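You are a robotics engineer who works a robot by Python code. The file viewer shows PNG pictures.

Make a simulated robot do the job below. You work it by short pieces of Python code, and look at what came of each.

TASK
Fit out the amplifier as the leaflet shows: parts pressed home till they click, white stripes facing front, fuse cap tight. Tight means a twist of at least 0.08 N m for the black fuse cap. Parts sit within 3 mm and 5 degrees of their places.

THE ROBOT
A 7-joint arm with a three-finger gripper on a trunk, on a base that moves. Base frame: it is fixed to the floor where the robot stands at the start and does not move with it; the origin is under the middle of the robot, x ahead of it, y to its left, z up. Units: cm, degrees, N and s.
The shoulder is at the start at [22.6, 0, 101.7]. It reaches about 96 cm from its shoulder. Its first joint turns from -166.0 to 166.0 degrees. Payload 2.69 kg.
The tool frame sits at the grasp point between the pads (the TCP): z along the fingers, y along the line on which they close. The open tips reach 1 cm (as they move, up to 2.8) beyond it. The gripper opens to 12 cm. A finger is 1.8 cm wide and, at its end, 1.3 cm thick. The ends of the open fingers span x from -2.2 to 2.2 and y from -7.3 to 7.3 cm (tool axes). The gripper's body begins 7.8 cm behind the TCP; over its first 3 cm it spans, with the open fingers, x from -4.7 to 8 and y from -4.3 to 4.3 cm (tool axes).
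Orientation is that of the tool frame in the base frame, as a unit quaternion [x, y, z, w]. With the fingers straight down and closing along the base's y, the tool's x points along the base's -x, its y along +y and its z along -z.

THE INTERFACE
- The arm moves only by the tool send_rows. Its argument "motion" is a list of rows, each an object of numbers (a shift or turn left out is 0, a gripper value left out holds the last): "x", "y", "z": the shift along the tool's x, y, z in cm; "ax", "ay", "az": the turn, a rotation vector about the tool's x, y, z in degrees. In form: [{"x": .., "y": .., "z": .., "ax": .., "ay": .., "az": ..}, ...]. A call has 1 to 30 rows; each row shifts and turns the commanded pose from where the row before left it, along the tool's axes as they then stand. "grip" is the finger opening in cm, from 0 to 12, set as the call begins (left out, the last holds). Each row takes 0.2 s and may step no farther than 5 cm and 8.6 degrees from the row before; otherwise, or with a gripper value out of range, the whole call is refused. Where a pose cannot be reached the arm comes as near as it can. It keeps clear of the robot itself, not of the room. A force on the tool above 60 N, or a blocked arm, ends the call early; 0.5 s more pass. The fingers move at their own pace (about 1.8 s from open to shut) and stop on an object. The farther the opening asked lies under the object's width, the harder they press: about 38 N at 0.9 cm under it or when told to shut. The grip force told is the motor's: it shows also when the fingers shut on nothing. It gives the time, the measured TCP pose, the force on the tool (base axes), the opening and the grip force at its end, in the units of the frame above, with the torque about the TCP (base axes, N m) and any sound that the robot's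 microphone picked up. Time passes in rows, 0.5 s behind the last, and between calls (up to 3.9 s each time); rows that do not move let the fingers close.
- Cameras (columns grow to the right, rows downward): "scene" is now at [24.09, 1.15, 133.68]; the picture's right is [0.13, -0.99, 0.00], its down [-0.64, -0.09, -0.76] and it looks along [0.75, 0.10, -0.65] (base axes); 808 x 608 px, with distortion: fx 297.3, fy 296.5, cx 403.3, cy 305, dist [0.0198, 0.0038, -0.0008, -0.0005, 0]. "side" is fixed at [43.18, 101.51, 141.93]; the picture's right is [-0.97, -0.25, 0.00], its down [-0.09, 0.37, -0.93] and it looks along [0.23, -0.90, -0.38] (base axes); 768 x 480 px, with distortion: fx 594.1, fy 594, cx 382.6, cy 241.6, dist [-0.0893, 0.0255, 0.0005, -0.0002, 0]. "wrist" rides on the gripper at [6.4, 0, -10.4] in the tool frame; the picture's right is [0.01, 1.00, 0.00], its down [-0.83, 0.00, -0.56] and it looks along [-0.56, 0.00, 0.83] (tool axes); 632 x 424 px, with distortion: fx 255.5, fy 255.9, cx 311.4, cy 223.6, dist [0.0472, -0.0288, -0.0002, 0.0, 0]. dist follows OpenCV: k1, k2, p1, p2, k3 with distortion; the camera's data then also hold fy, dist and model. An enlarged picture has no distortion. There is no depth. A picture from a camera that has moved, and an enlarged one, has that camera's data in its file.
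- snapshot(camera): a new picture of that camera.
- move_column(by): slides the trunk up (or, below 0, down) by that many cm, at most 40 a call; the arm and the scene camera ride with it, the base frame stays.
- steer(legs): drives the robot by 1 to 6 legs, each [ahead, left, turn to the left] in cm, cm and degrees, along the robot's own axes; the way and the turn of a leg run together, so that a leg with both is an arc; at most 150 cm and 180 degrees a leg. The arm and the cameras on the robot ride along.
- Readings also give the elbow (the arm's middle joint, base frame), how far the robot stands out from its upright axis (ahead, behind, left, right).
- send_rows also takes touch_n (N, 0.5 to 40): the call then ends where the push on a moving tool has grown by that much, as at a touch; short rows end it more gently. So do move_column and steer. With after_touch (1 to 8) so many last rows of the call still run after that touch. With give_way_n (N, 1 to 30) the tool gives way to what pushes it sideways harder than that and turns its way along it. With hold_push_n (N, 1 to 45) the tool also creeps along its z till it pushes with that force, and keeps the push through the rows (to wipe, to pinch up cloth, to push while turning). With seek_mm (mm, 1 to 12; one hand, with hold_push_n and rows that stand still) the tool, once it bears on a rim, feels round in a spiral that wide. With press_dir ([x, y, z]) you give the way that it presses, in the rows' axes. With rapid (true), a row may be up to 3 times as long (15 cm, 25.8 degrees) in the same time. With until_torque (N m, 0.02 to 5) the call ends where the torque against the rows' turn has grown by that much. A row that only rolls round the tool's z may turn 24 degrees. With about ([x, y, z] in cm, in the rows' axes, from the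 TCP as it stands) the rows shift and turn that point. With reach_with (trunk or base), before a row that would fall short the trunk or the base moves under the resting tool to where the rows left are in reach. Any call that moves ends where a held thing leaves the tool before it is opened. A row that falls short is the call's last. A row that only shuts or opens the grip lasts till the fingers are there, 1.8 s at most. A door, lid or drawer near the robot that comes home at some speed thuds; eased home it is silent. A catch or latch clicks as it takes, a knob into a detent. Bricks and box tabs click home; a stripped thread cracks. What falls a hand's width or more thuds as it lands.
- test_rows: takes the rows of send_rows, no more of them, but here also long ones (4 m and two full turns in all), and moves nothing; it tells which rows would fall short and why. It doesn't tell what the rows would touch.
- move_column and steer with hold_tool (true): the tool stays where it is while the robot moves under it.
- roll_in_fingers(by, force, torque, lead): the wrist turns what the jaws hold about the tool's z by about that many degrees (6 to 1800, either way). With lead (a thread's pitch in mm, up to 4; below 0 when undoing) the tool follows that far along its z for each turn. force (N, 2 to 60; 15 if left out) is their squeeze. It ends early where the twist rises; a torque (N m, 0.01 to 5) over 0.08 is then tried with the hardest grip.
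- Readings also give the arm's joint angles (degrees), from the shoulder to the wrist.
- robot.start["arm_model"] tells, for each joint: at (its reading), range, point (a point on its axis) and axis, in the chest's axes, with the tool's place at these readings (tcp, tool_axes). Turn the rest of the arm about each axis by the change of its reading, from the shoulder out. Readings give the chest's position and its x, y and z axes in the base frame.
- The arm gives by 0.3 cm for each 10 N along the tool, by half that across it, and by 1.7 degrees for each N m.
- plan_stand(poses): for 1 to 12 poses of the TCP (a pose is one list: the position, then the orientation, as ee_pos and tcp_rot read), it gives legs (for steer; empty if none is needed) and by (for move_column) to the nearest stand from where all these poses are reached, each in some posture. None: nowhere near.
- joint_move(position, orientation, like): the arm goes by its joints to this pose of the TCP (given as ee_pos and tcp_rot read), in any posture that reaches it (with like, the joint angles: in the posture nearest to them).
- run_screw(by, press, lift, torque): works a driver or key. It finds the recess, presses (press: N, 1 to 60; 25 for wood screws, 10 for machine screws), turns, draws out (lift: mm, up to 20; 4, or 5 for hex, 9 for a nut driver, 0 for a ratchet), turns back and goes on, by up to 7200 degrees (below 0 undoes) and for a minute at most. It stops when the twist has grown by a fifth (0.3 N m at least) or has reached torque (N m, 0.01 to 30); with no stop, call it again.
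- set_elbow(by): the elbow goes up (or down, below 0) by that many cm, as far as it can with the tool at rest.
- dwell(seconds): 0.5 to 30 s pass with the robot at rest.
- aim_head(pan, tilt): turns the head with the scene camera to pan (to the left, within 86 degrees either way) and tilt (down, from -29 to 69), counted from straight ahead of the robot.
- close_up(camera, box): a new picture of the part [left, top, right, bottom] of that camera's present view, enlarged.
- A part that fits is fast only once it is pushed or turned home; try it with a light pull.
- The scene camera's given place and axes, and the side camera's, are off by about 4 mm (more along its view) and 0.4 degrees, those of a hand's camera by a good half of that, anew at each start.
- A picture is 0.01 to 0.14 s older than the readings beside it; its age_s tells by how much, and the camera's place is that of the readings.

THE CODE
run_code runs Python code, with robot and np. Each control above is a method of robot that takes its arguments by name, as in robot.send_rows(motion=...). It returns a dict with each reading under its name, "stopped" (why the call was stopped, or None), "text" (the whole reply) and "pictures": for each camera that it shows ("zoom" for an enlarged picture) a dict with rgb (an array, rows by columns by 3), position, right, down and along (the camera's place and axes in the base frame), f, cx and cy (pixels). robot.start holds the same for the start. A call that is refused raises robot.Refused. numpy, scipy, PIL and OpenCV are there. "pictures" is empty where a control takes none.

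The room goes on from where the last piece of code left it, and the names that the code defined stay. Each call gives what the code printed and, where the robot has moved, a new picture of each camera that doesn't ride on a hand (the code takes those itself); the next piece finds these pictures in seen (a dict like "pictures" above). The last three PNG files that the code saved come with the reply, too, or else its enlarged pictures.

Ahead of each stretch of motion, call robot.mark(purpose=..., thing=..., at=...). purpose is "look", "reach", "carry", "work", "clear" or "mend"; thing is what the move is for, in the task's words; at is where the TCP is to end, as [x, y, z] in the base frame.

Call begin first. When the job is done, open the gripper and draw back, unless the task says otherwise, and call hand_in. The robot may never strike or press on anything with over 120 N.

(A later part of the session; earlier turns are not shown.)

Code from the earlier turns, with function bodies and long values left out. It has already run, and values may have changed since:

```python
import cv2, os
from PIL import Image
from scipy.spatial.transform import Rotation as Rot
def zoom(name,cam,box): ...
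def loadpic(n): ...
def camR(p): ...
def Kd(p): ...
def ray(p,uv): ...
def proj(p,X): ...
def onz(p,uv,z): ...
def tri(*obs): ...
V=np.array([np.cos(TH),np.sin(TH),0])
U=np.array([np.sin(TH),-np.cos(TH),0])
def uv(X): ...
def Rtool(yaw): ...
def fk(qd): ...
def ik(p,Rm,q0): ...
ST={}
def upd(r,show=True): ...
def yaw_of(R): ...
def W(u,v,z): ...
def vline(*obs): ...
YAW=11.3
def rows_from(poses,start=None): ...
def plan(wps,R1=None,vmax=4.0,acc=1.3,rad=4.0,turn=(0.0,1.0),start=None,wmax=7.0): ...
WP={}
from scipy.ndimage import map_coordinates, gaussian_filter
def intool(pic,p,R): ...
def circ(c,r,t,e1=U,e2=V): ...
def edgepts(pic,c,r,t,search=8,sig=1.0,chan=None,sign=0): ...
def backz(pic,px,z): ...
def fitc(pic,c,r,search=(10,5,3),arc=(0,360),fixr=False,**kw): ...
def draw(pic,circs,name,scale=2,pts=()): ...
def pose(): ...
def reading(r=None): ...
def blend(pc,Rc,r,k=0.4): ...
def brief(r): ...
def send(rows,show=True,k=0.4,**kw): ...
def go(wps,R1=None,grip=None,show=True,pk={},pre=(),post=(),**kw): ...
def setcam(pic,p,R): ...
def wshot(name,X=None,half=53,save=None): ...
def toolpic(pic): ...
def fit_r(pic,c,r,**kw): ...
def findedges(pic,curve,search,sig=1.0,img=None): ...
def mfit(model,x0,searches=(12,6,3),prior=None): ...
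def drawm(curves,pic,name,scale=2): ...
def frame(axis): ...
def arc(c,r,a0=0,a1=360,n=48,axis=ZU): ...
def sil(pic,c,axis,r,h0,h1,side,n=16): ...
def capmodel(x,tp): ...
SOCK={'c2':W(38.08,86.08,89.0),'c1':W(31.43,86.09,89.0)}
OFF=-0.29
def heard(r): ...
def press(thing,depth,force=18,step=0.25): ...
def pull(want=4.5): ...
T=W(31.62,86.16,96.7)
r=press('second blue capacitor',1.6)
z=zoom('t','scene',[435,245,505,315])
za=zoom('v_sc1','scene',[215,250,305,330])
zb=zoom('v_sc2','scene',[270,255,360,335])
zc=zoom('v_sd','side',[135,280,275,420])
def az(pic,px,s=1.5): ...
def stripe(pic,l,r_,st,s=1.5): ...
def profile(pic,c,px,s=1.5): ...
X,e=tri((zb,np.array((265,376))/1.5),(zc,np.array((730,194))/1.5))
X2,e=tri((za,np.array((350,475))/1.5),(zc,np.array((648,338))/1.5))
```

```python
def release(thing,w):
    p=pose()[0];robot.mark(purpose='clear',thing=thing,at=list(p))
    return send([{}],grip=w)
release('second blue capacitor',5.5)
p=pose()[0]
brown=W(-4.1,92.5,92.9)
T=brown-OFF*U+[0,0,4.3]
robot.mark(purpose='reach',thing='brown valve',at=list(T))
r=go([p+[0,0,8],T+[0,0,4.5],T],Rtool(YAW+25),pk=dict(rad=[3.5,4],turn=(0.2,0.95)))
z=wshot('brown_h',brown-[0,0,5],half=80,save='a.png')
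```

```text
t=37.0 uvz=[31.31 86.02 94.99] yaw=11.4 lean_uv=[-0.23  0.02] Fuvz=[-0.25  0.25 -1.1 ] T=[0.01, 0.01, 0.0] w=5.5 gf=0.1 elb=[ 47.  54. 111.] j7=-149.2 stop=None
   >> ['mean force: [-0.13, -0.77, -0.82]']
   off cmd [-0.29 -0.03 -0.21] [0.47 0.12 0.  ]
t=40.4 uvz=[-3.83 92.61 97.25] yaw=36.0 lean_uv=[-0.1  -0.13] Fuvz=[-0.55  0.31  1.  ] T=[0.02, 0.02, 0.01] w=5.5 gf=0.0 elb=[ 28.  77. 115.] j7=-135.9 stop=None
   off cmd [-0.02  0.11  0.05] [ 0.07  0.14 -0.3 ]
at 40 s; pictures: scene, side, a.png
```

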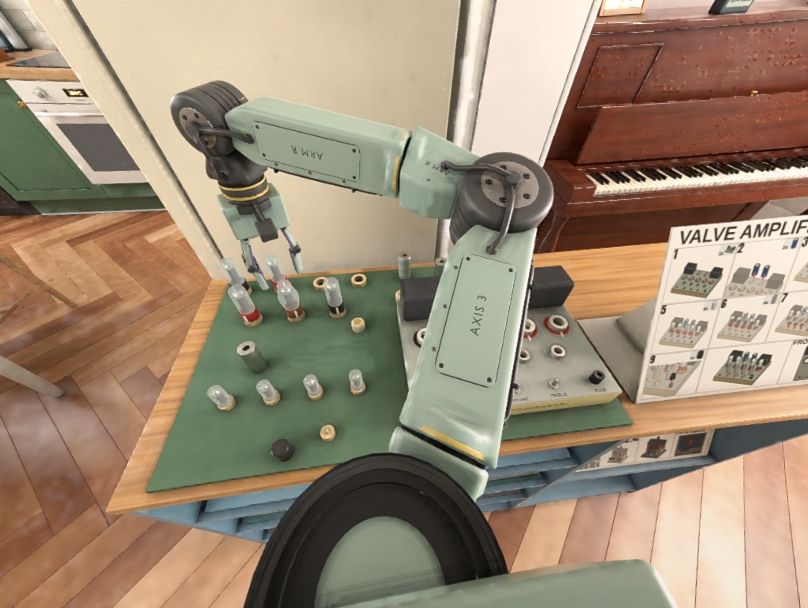

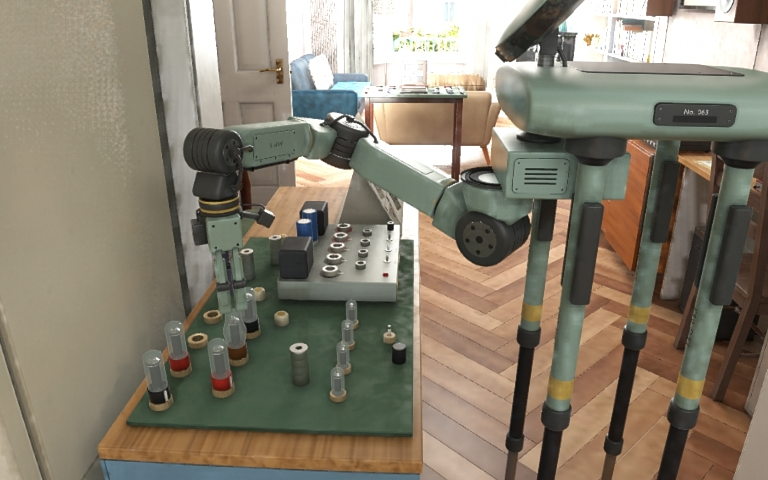

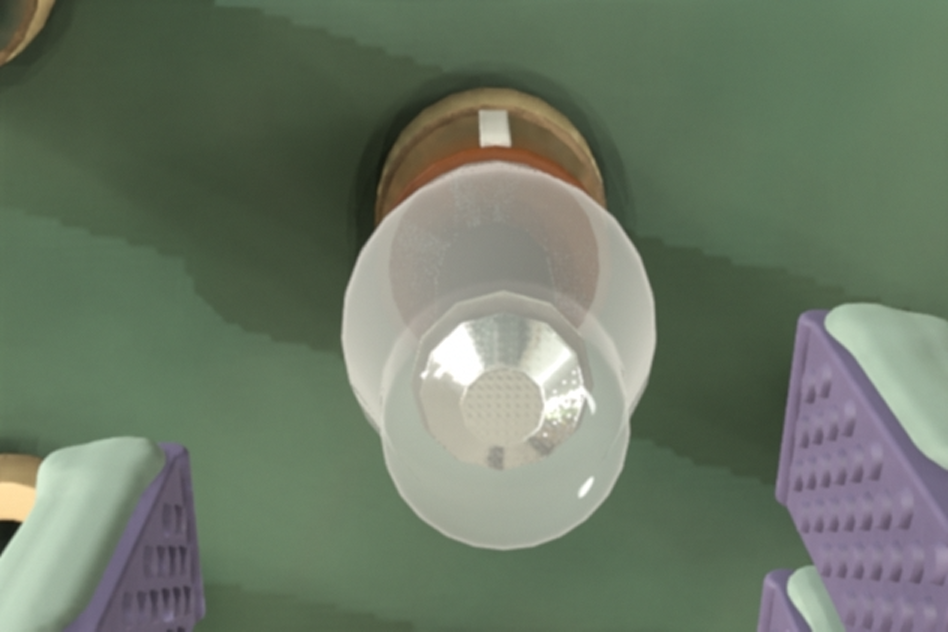

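```python
RN=Rtool(YAW)
def fromtool(pic,X): return pic['tcp']+(pic['R']*RN.inv()).apply(X)
tp=toolpic(WP['brown_h']);h0=WP['brown_h']['tcp'][2]
def m_brown(x):
    c=W(x[0],x[1],-h0)
    return [(tp,arc(c+[0,0,88.95],x[2],165,375,40)),(tp,arc(c+[0,0,92.15],x[3],-10,190,40)),(tp,arc(c+[0,0,86.1],x[4],235,305,16)),(tp,arc(c+[0,0,82.85],x[5],215,325,16))]
x,e=mfit(m_brown,[-0.35,0,1.97,1.33,1.66,1.8],searches=(8,5,3),prior=lambda x:[(x[4]-1.66)*30,(x[5]-1.8)*30]);print(x,e)
drawm(m_brown(x),tp,'a.png')
Xb=fromtool(WP['brown_h'],W(x[0],x[1],0));print(uv(Xb))
X=onz(tp,np.array((494.5,146))/1.5,86.0-h0);d=uv(X)[:2]-x[:2];print(d,np.degrees(np.arctan2(d[0],-d[1])))
```

```text
[-0.51 -0.03  1.98  1.35  1.65  1.77] 0.5074498106020078
[-4.26 92.3  97.22]
[ 0.02 -1.62] 0.697129623203174
at 40 s; pictures: a.png
```

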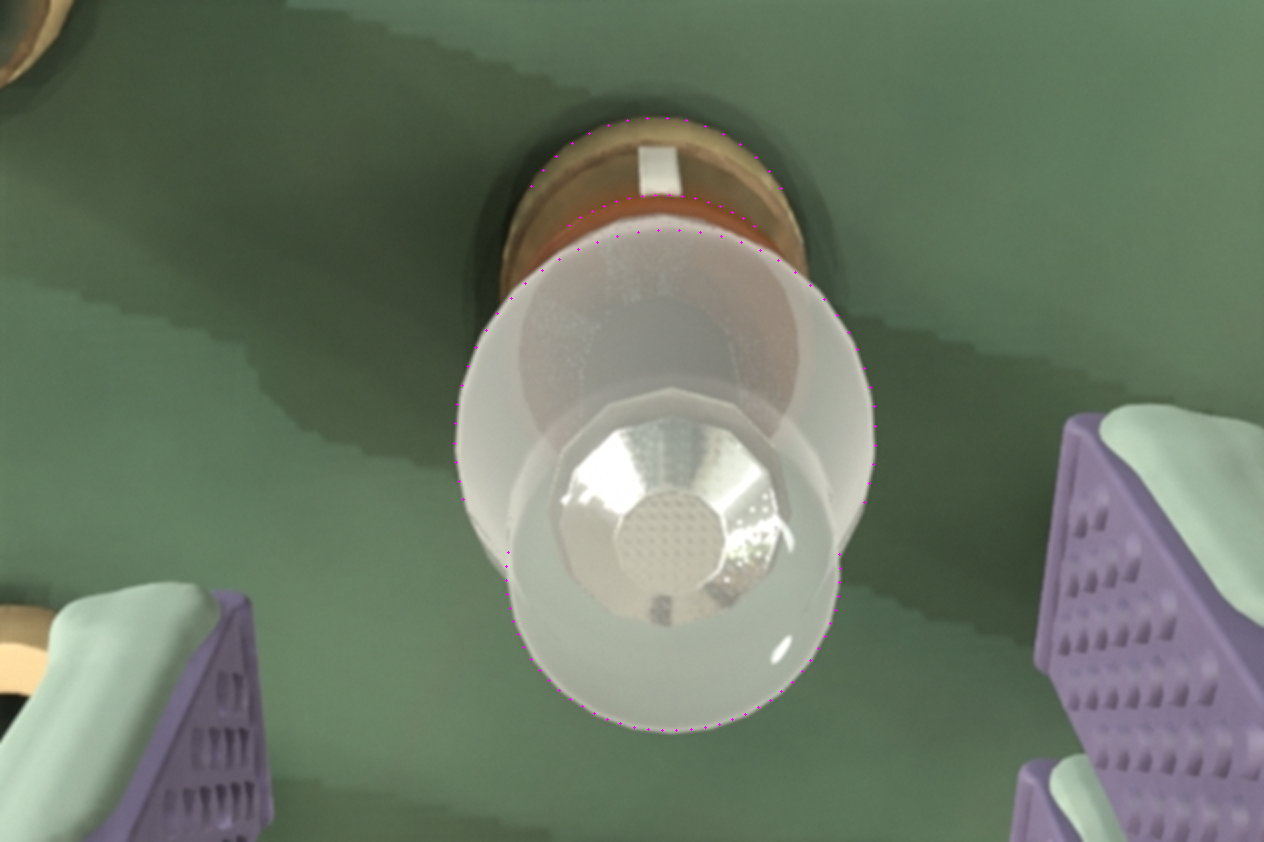

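```python
T=fromtool(WP['brown_h'],W(x[0]-OFF,x[1]-0.04,0));T[2]=89.8
robot.mark(purpose='reach',thing='brown valve',at=list(T))
r=go([T],Rtool(YAW+25.5),pk=dict(vmax=2.5,acc=1.0))
r=send([{}],grip=3.15)
z=wshot('brown_g',pose()[0]+[0,0,-1.5],half=120,save='a.png')
z=zoom('t','scene',[245,245,335,330]);Image.fromarray(z['rgb']).save('b.png')
```

```text
t=41.9 uvz=[-4.03 92.48 89.72] yaw=36.8 lean_uv=[-0.1  -0.13] Fuvz=[-0.51  0.51  0.1 ] T=[0.01, -0.01, -0.06] w=5.5 gf=0.1 elb=[ 29.  78. 112.] j7=-134.2 stop=None
   off cmd [-0.04  0.1  -0.08] [0.07 0.14 0.03]
t=42.9 uvz=[-4.04 92.47 89.73] yaw=36.8 lean_uv=[-0.1  -0.13] Fuvz=[-0.49 -0.41  0.4 ] T=[0.01, -0.01, 0.03] w=3.84 gf=21.5 elb=[ 29.  78. 112.] j7=-134.2 stop=None
   >> ['mean force: [-0.09, 0.04, -0.17]']
   off cmd [-0.04  0.05 -0.04] [0.04 0.09 0.02]
at 43 s; pictures: scene, side, a.png, b.png
```

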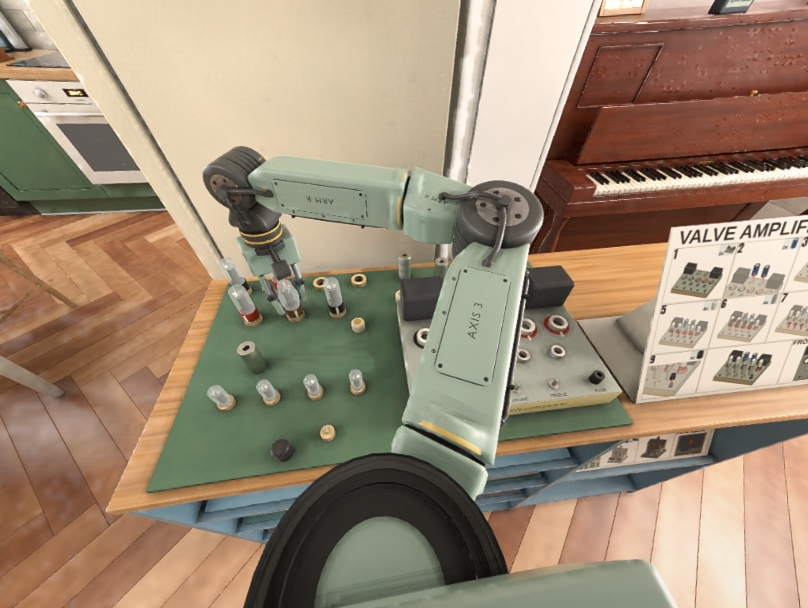

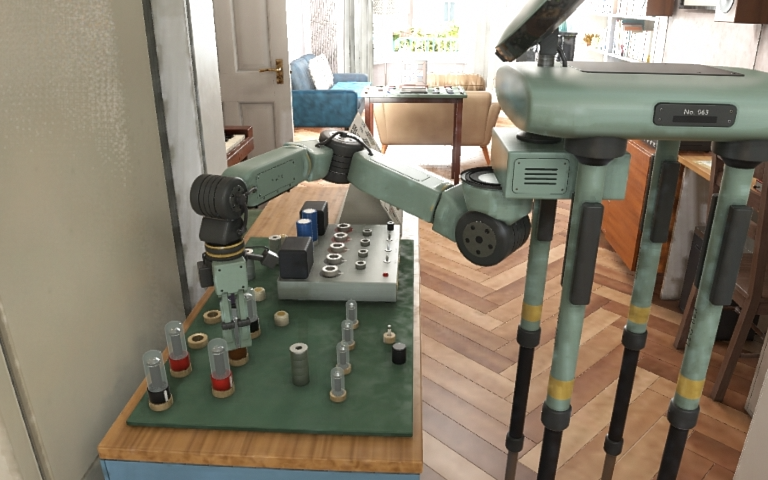

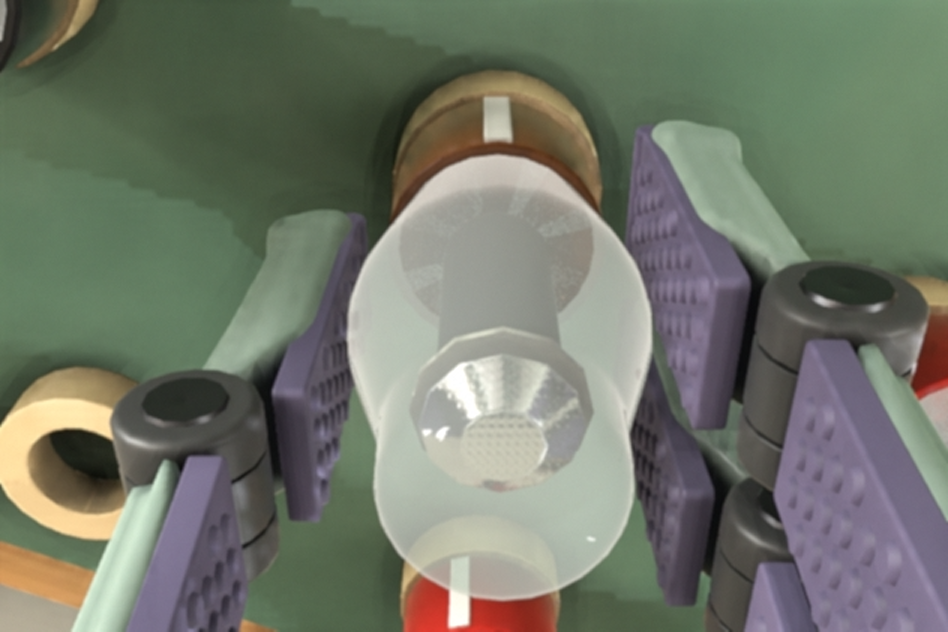

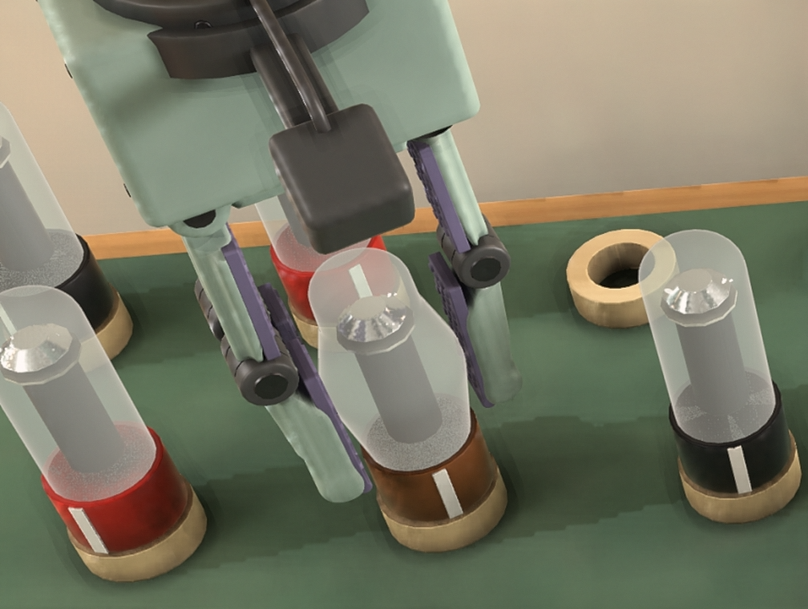

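```python
p=pose()[0]
SOCK['s3']=W(34.75,79.65,89.05)
T=W(35.05,81.2,101.8)
robot.mark(purpose='carry',thing='brown valve',at=list(T))
r=go([p+[0,0,14],W(22,80.5,103.3),T],Rtool(YAW),pk=dict(rad=[7,5],turn=(0.15,0.75)))
zs=wshot('s3',SOCK['s3']-1*V,half=60,save='b.png')
f=wshot('survey2',W(35,78,89),half=200,save='c.png')
zh=wshot('brown_hand',pose()[0]+[0,0,-1.5],half=120,save='a.png')
```

```text
t=46.6 uvz=[ 35.08  81.11 101.67] yaw=11.4 lean_uv=[-0.01 -0.11] Fuvz=[-0.55  0.31  0.5 ] T=[0.04, -0.05, -0.02] w=3.84 gf=21.4 elb=[ 46.  49. 114.] j7=-154.7 stop=None
   off cmd [ 0.03 -0.09 -0.13] [-0.01  0.11  0.06]
at 47 s; pictures: scene, side, b.png, c.png, a.png
```

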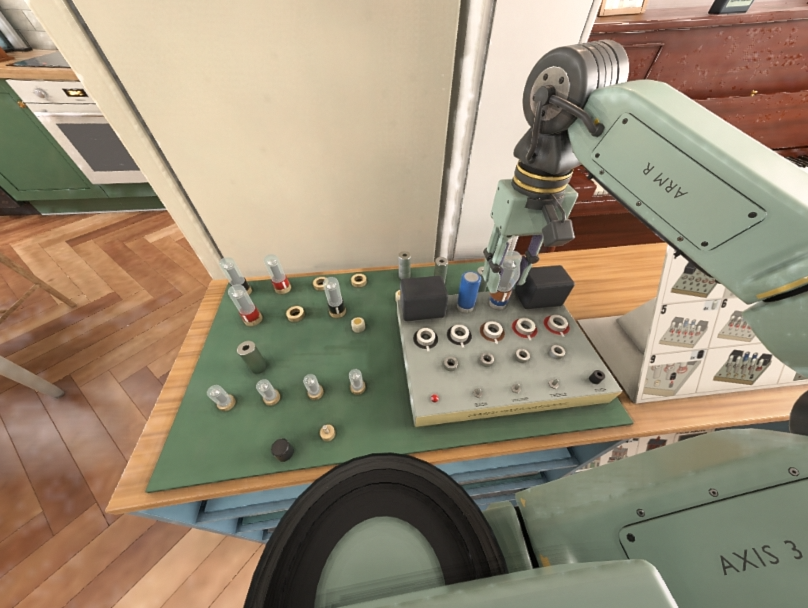

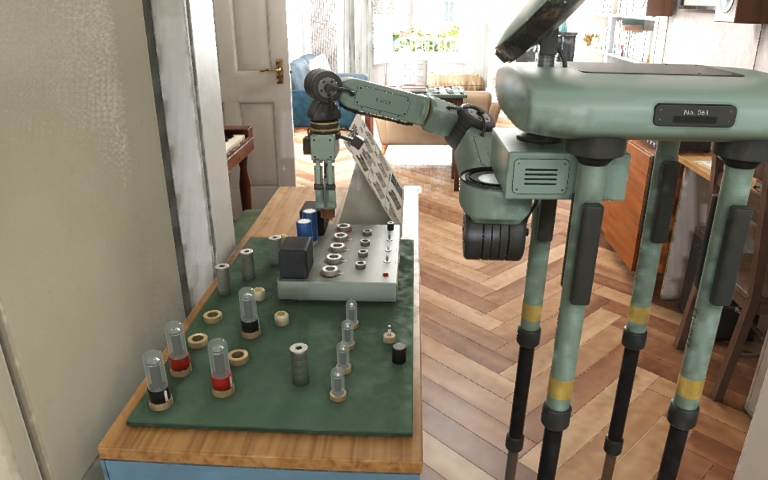

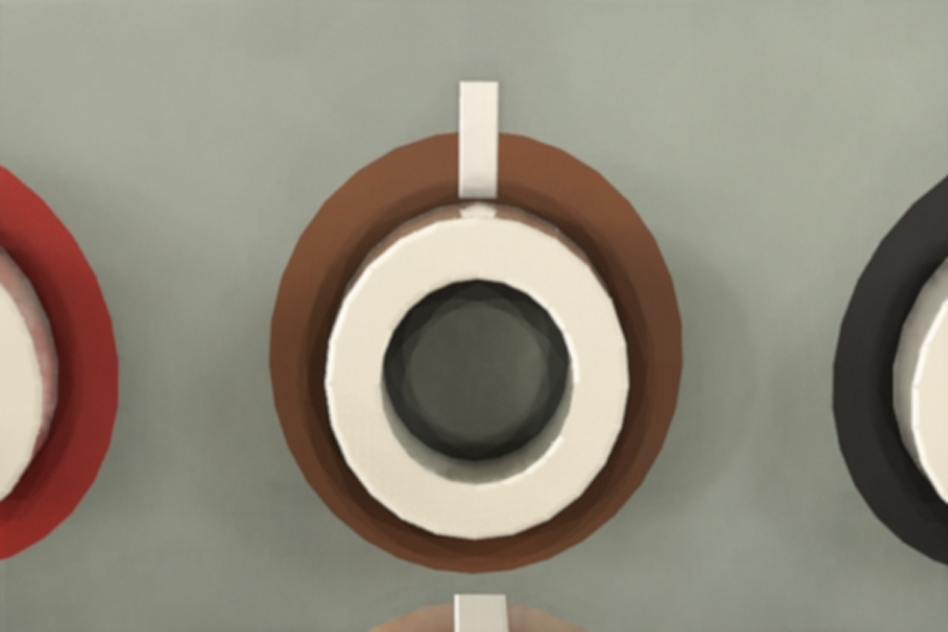

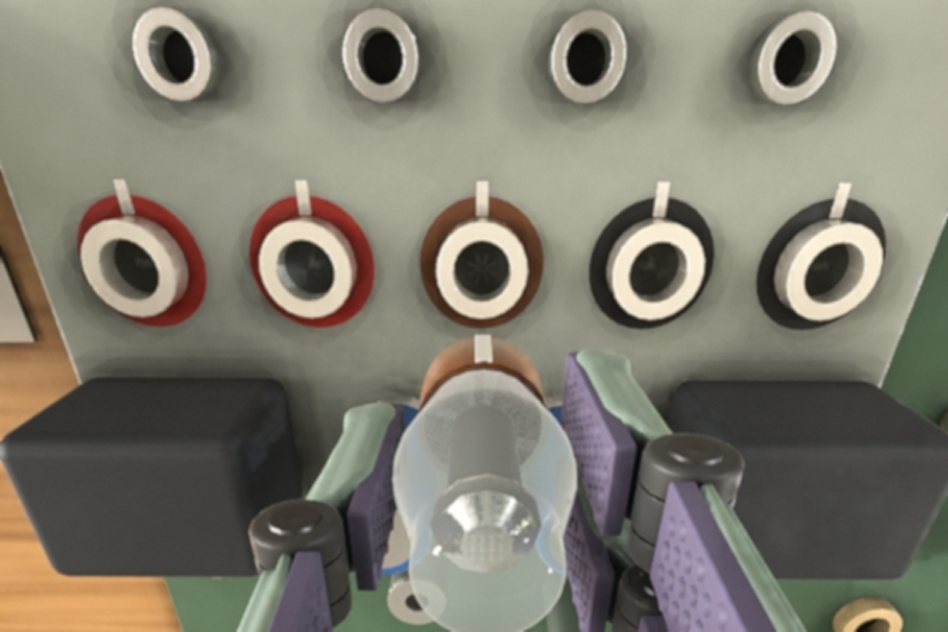

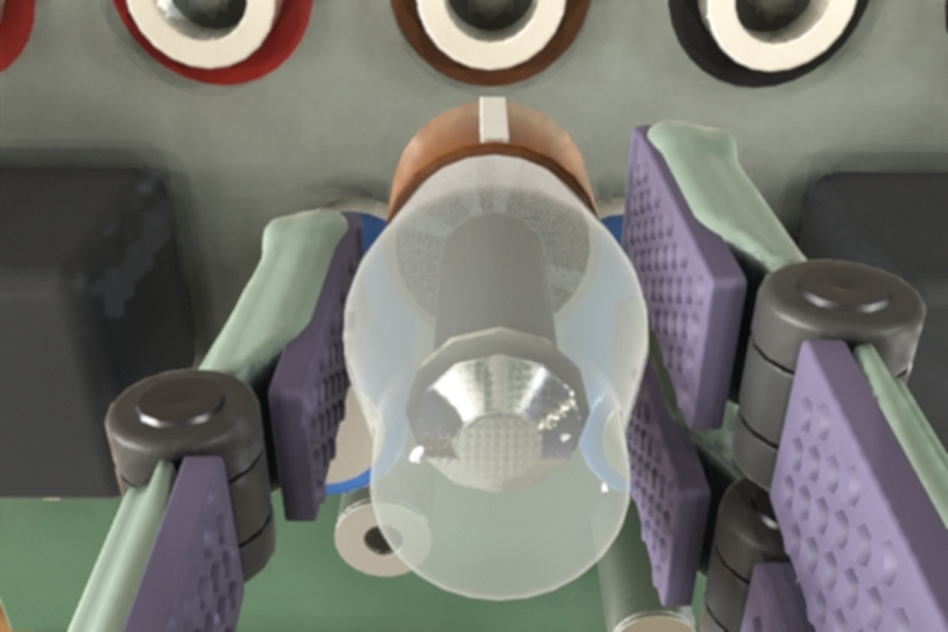

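```python
def sockfit(pic,c,ri,ro,searches=(14,6,3),free=True):
    def m(x):
        cc=np.array([x[0],x[1],c[2]]);return [(pic,arc(cc,x[2],n=48)),(pic,arc(cc,x[3],-10,190,30))]
    x,e=mfit(m,[c[0],c[1],ri,ro],searches=searches)
    return np.array([x[0],x[1],c[2]]),x[2],x[3],e,m(x)
c,ri,ro,e,cv=sockfit(zs,SOCK['s3'],1.1,1.75);print('s3',uv(c),ri,ro,e);drawm(cv,zs,'b.png');s3=c
sv=WP['survey2'];allc=[];row=[]
for k,px in {'s5':(125,268),'s4':(305,270),'s3':(482,269),'s2':(657,270),'s1':(833,271)}.items():
    c,ri,ro,e,cv=sockfit(sv,onz(sv,np.array(px)/1.5,89.05),1.1,1.75,searches=(3,2,2));print(k,uv(c),round(ri,3),round(ro,3),e);allc+=cv;row.append(uv(c));SOCK[k]=c
for k,px in {'m4':(170,55),'m3':(380,56),'m2':(589,57),'m1':(798,58)}.items():
    c,ri,ro,e,cv=sockfit(sv,onz(sv,np.array(px)/1.5,89.05),0.73,1.15,searches=(3,2,2));print(k,uv(c),round(ri,3),round(ro,3),e);allc+=cv;SOCK[k]=c
row=np.array(row);print('row angle',np.degrees(np.polyfit(row[:,0],row[:,1],1)[0]))
drawm(allc,sv,'c.png')
tp=toolpic(zh)
def m_bh(x):
    ax=W(x[3],x[4],1);ax/=np.linalg.norm(ax);c=W(*x[:3])   # c = middle of the base's lower face
    return [(tp,arc(c+ax*4.95,1.98,170,215,12,ax)),(tp,arc(c+ax*4.95,1.98,325,370,12,ax)),(tp,arc(c+ax*8.15,1.35,-10,190,30,ax)),(tp,arc(c+ax*2.1,1.65,215,260,10,ax)),(tp,arc(c+ax*2.1,1.65,280,325,10,ax)),(tp,arc(c,1.65,205,260,14,ax)),(tp,arc(c,1.65,280,335,14,ax))]
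x,e=mfit(m_bh,[-0.29,0,-5.8,0,0],searches=(6,4,3));print(x,np.degrees(x[3:]),e);drawm(m_bh(x),tp,'a.png')
def stripe_angle(tp,c,ax,R_=1.68,h=(0.3,1.8),guess=0,span=25):
    """bearing of the white stripe from the hand's front, > 0 anticlockwise from above"""
    e1,e2,a=frame(ax);t=np.radians(270+guess+np.arange(-span,span,0.1));prof=0
    g=tp['rgb'].astype(float).min(2)
    for hh in np.linspace(*h,12):
        px=proj(tp,circ(c+a*hh,R_,t,e1,e2));prof=prof+map_coordinates(g,[px[:,1],px[:,0]],order=1)/12
    th=(prof.max()+np.percentile(prof,25))/2;i=np.where(prof>th)[0]
    return guess-span+0.1*(i[0]+i[-1])/2,0.1*(i[-1]-i[0])
ax=W(x[3],x[4],1);print('stripe',stripe_angle(tp,W(*x[:3]),ax))
```

```text
s3 [34.76 79.73 89.05] 1.190755577401757 1.5937933884294608 1.5470180169022636
s5 [47.3  79.28 89.05] 1.007 1.624 0.07674019631312554
s4 [41.03 79.27 89.05] 1.006 1.631 0.0322551018994798
s3 [34.75 79.26 89.05] 0.999 1.633 0.07032158906949237
s2 [28.47 79.26 89.05] 1.003 1.637 0.060180492803247915
s1 [22.2  79.25 89.05] 1.004 1.628 0.0868958228763672
m4 [44.16 73.2  89.05] 0.676 1.129 0.2322553527529256
m3 [37.89 73.19 89.05] 0.668 1.134 0.24349455426796668
m2 [31.61 73.18 89.05] 0.668 1.135 0.24211095866530963
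m1 [25.33 73.18 89.05] 0.677 1.126 0.21913611752010576
row angle 0.06203570565194181
[-0.27  0.06 -5.9  -0.    0.  ] [-0.03  0.25] 0.49644703231831805
stripe (np.float64(0.10000000000000142), np.float64(14.200000000000001))
at 47 s; pictures: b.png, c.png, a.png
```

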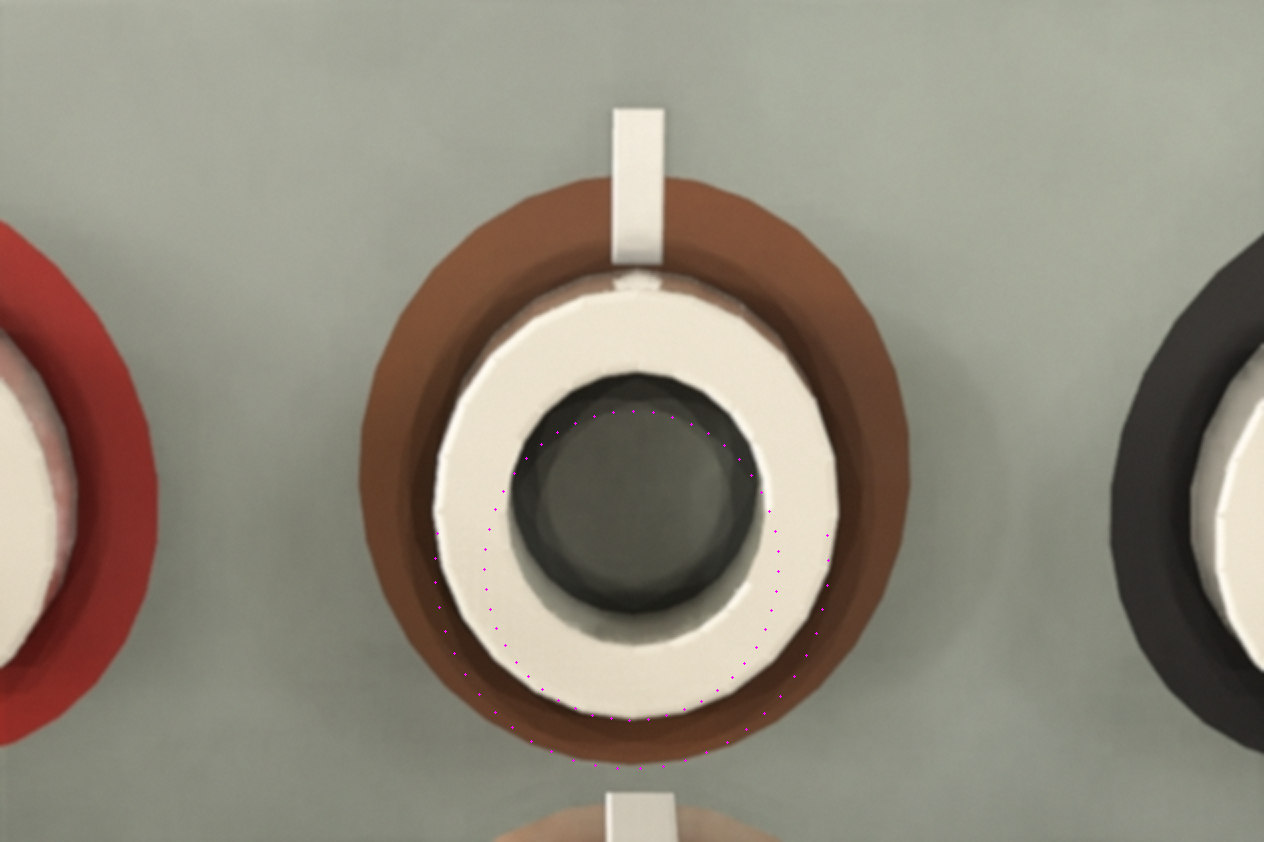

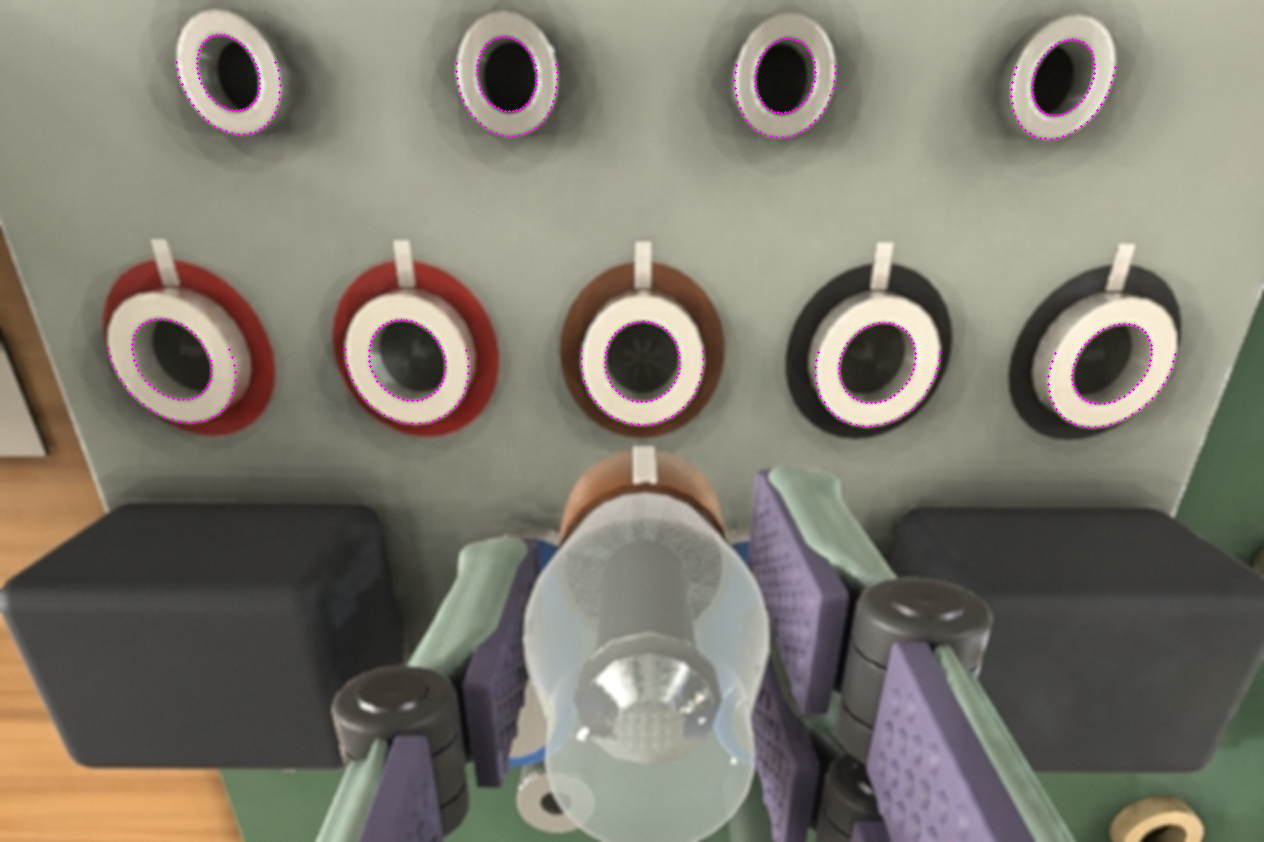

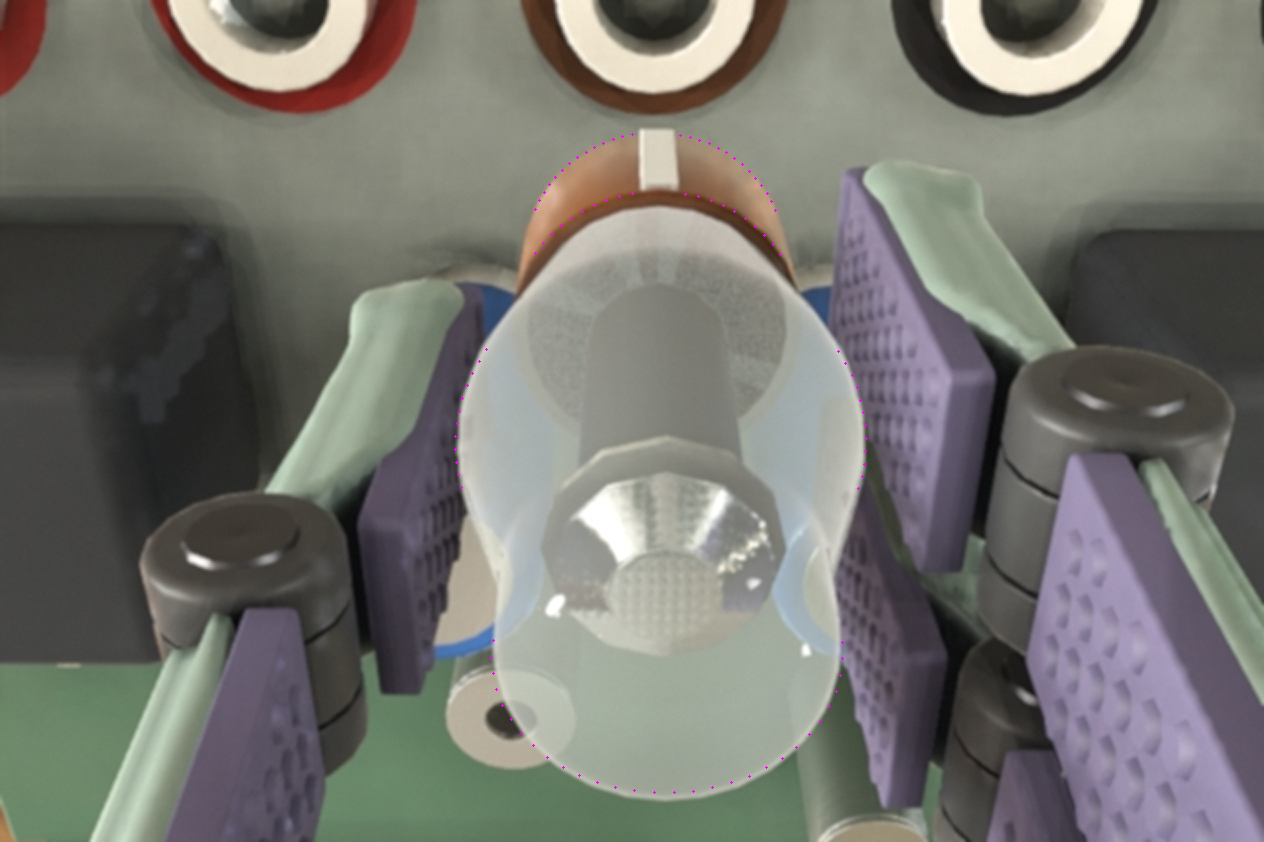

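```python
def coarse(pic,c,ri,ro,span=0.8,step=0.04):
    g=gaussian_filter(pic['rgb'].astype(float).min(2),1.0);t=np.linspace(0,6.283,36,endpoint=False);best=None
    d=np.arange(-span,span+1e-6,step);O=np.array([a*U+b*V for a in d for b in d])
    def mean(r):
        P=(circ(c,r,t)[None]+O[:,None]).reshape(-1,3);px=proj(pic,P)
        return map_coordinates(g,[px[:,1],px[:,0]],order=1,mode='nearest').reshape(len(O),-1).mean(1)
    s=mean(ri+0.08)+mean(ro-0.08)-mean(ri-0.08)-mean(ro+0.1)
    return c+O[s.argmax()]
def ring(pic,c,ri,ro):
    c0=coarse(pic,np.array(c,float),ri,ro);return sockfit(pic,c0,ri,ro,searches=(5,3,3))
c,ri,ro,e,cv=ring(zs,SOCK['s3'],1.01,1.63);print('s3',uv(c),ri,ro,e)
assert np.linalg.norm(c-SOCK['s3'])<0.06
T=c-W(x[0],x[1],0);T[2]=96.8
robot.mark(purpose='carry',thing='brown valve',at=list(T))
r=go([T+[0,0,2.2],T],Rtool(YAW),pk=dict(vmax=2.5,acc=1.0,rad=2.5))
r=press('brown valve',1.85,force=16)
if heard(r): pull(5.5)
z=zoom('t','scene',[460,275,540,350]);Image.fromarray(z['rgb']).save('b.png')
z=zoom('t','side',[300,205,380,265]);Image.fromarray(z['rgb']).save('c.png')
```

```text
s3 [34.74 79.29 89.05] 1.026411613332987 1.615757017056442 0.24422694994785288
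t=48.1 uvz=[34.97 79.33 96.76] yaw=11.4 lean_uv=[-0.01 -0.11] Fuvz=[ 1.25  1.18 -0.3 ] T=[0.0, 0.01, 0.0] w=3.84 gf=21.2 elb=[ 48.  47. 111.] j7=-153.3 stop=None
   off cmd [-0.03  0.1  -0.04] [-0.01  0.11  0.06]
t=50.9 uvz=[35.1  79.36 95.16] yaw=11.3 lean_uv=[-0.01 -0.11] Fuvz=[-0.47 -0.31  0.5 ] T=[0.02, 0.04, -0.01] w=3.84 gf=21.3 elb=[ 48.  47. 110.] j7=-152.9 stop=stopped in row 11: the force on the tool changed by as much as was asked; the commanded pose now lies on the row's line, as far along as the tool got
   >> ["stopped in row 11: the force on the tool changed by as much as was asked; the commanded pose now lies on the row's line, as far along as the tool got"]
   off cmd [0.11 0.1  1.38] [-0.01  0.07 -0.08]
at 51 s; pictures: scene, side, b.png, c.png
```

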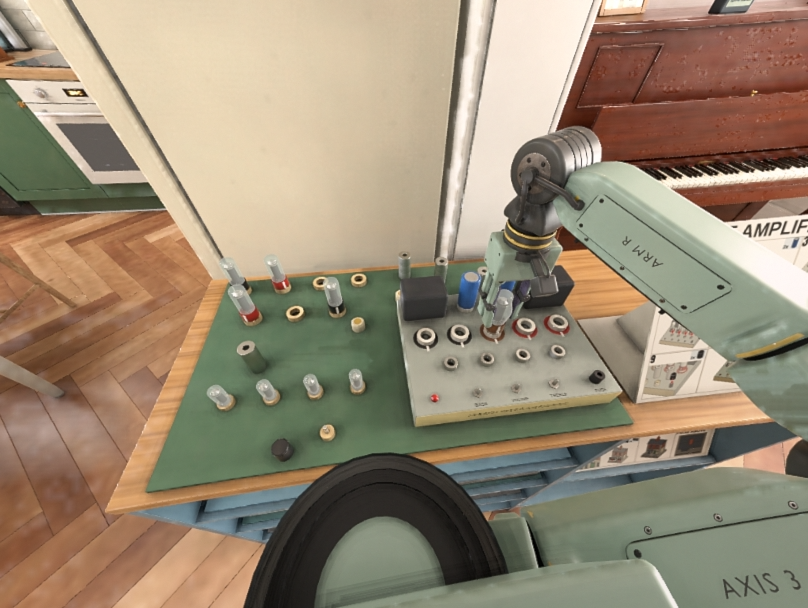

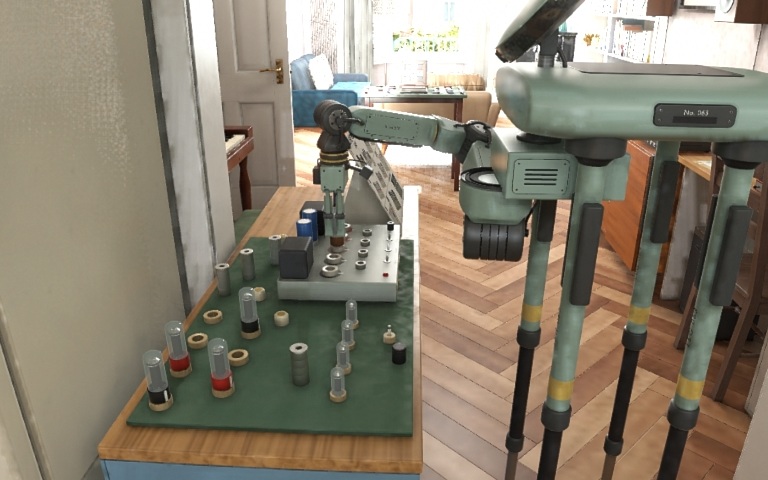

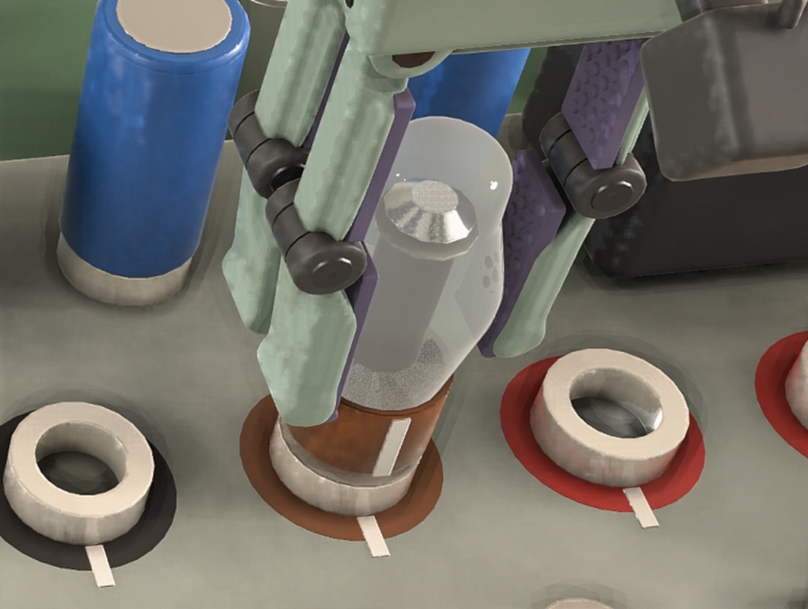

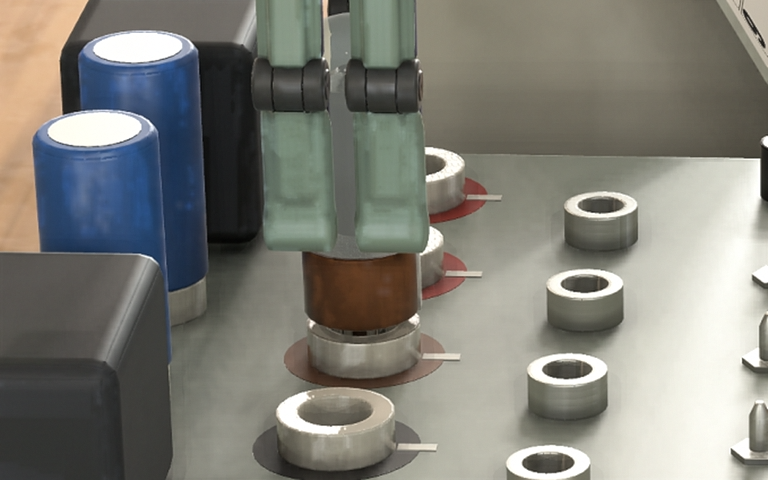

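```python
zh=wshot('brown_hand2',pose()[0]+[0,0,-1.5],half=120);tp=toolpic(zh)
x2,e=mfit(m_bh,x,searches=(6,4,3));print(x2,np.degrees(x2[3:]),e,stripe_angle(tp,W(*x2[:3]),W(x2[3],x2[4],1)));drawm(m_bh(x2),tp,'a.png')
assert abs(x2[3])<0.03 and abs(x2[4])<0.03
r=send([{}]*8,hold_push_n=26,grip=3.0)
z=zoom('t','side',[300,205,380,265]);Image.fromarray(z['rgb']).save('c.png')
```

```text
[-0.29 -0.05 -5.94  0.    0.04] [0.14 2.04] 0.6545551287913655 (np.float64(0.5500000000000007), np.float64(13.9))
Traceback (most recent call last):
  File "code32", line 4, in <module>
    assert abs(x2[3])<0.03 and abs(x2[4])<0.03
           ^^^^^^^^^^^^^^^^^^^^^^^^^^^^^^^^^^^
AssertionError
at 51 s; pictures: a.png
```

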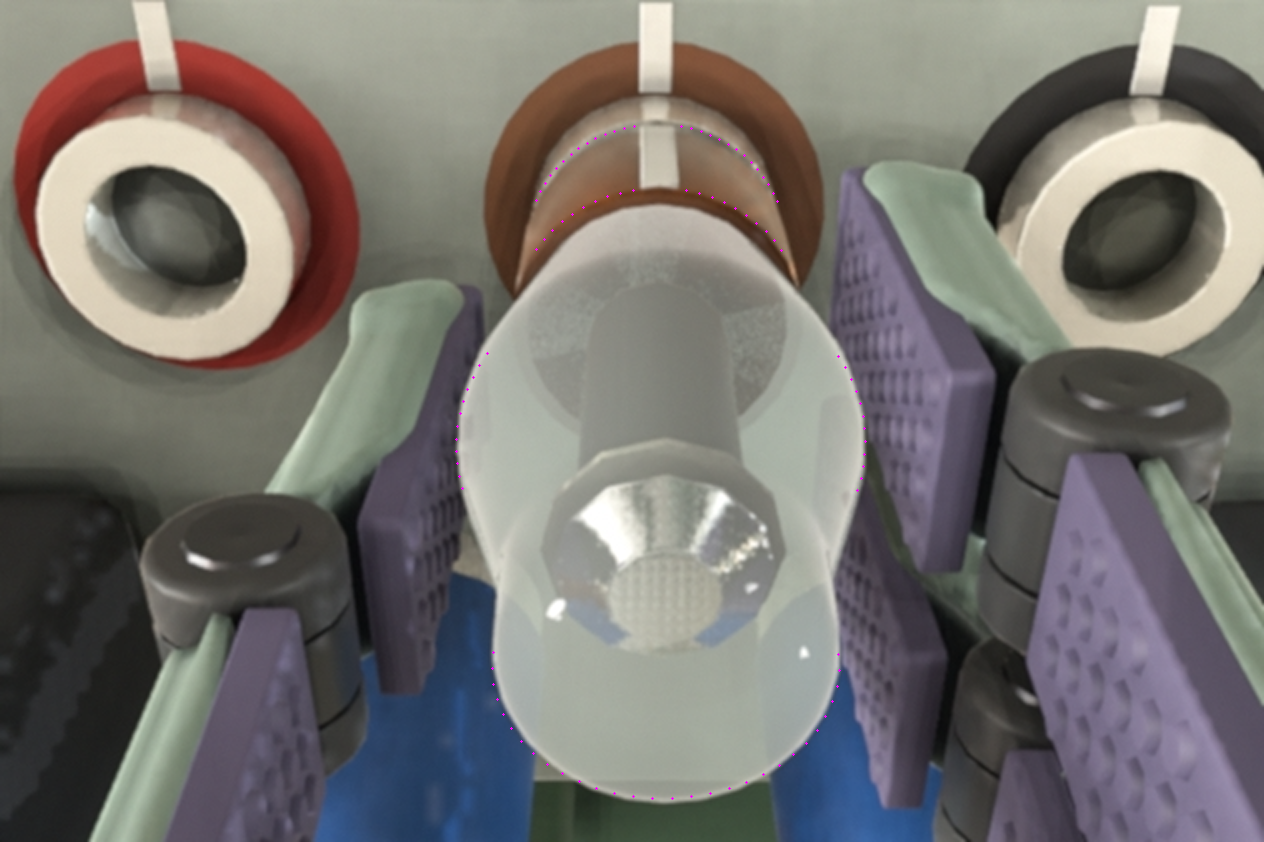

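```python
r=send([{}]*8,hold_push_n=26,grip=3.0)
z=zoom('t','side',[300,205,380,265]);Image.fromarray(z['rgb']).save('c.png')
```

```text
t=53.5 uvz=[34.93 79.22 94.73] yaw=11.2 lean_uv=[-0.08  0.35] Fuvz=[ 0.51  0.   24.  ] T=[-0.01, -0.02, 0.04] w=3.84 gf=29.8 elb=[ 48.  47. 110.] j7=-152.8 stop=None
   >> ['mean force: [0.5, -0.63, 25.11]', 'heard: snap']
   off cmd [-0.17 -0.14 -0.43] [ 0.16 -0.45 -0.  ]
at 53 s; pictures: scene, side, c.png
```

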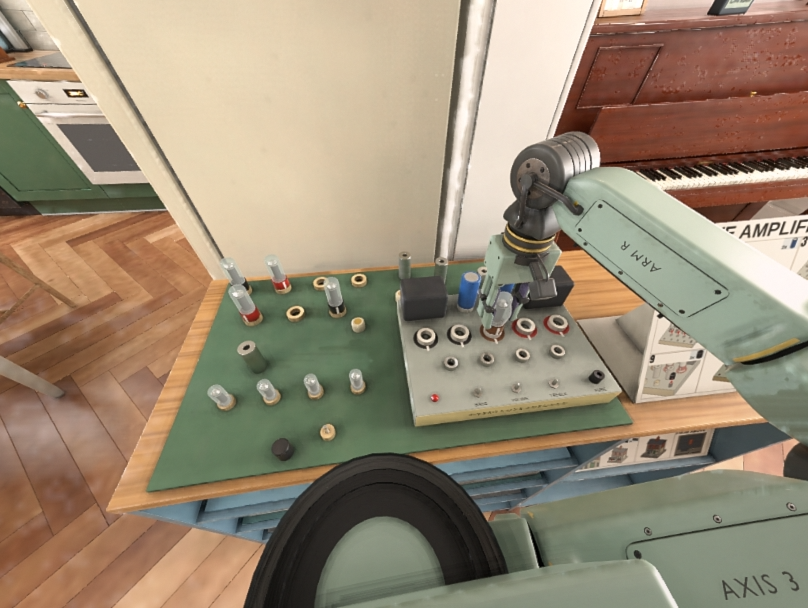

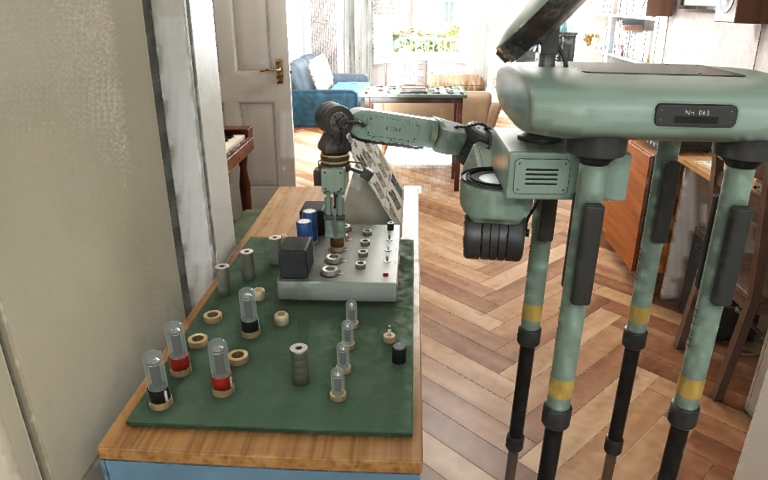

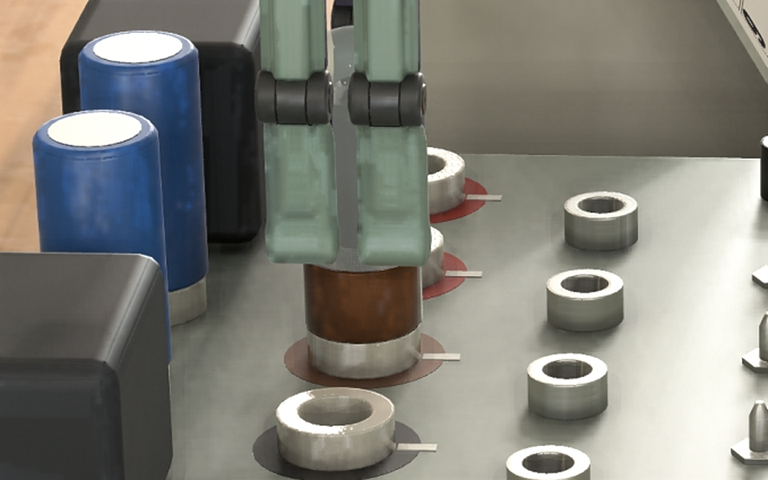

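```python
ok=pull(5.5);assert ok
release('brown valve',5.0)
p=pose()[0]
VAL={'red2':(W(-8.2,101.45,92.9),40),'red1':(W(-13.2,92.35,92.9),-17),'black1':(W(-17.2,101.45,92.9),-33),'black2':(W(4.75,92.35,92.9),9)}
def gripoff(yaw): return Rot.from_euler('z',yaw-YAW,degrees=True).apply(-OFF*U)
def reach_valve(name,thing,dyaw,lift=8):
    p=pose()[0];c,phi=VAL[name];yaw=YAW+phi+dyaw
    T=c+gripoff(yaw)+[0,0,4.5]
    robot.mark(purpose='reach',thing=thing,at=list(T))
    top=max(p[2]+lift,102.5)
    r=go([np.r_[p[:2],top],np.r_[T[:2],101.5],T],Rtool(yaw),pk=dict(rad=[2.5,3.7],turn=(0.2,0.95)))
    return wshot(name+'_h',c-[0,0,5],half=80,save='a.png')
z=reach_valve('red2','red valve',-12,lift=9.5)
```

```text
t=54.3 uvz=[34.94 79.25 94.73] yaw=11.3 lean_uv=[0. 0.] Fuvz=[-0.25 -0.25 -7.  ] T=[0.03, -0.03, -0.03] w=3.84 gf=29.5 elb=[ 48.  46. 109.] j7=-152.8 stop=None
   >> ['mean force: [-0.93, -0.07, -5.54]']
   off cmd [ 0.    0.04 -1.28] [-0.15  0.33  0.  ]
pull -5.54 rose 0.0 holds True
t=55.5 uvz=[34.95 79.26 94.76] yaw=11.3 lean_uv=[0.01 0.11] Fuvz=[ 0.41 -0.49  0.1 ] T=[0.0, -0.03, -0.02] w=4.95 gf=0.0 elb=[ 48.  46. 109.] j7=-152.8 stop=None
   >> ['mean force: [-0.18, 0.13, -0.71]']
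   off cmd [0.01 0.01 0.03] [ 0.01 -0.11  0.  ]
t=59.5 uvz=[ -7.87 101.52  97.68] yaw=39.3 lean_uv=[-0.02  0.11] Fuvz=[ 0.69 -0.65 -0.2 ] T=[-0.02, 0.0, 0.01] w=4.95 gf=0.0 elb=[ 20.  80. 114.] j7=-149.7 stop=None
   off cmd [ 0.07 -0.07  0.28] [ 0.04 -0.11 -0.04]
at 59 s; pictures: scene, side, a.png
```

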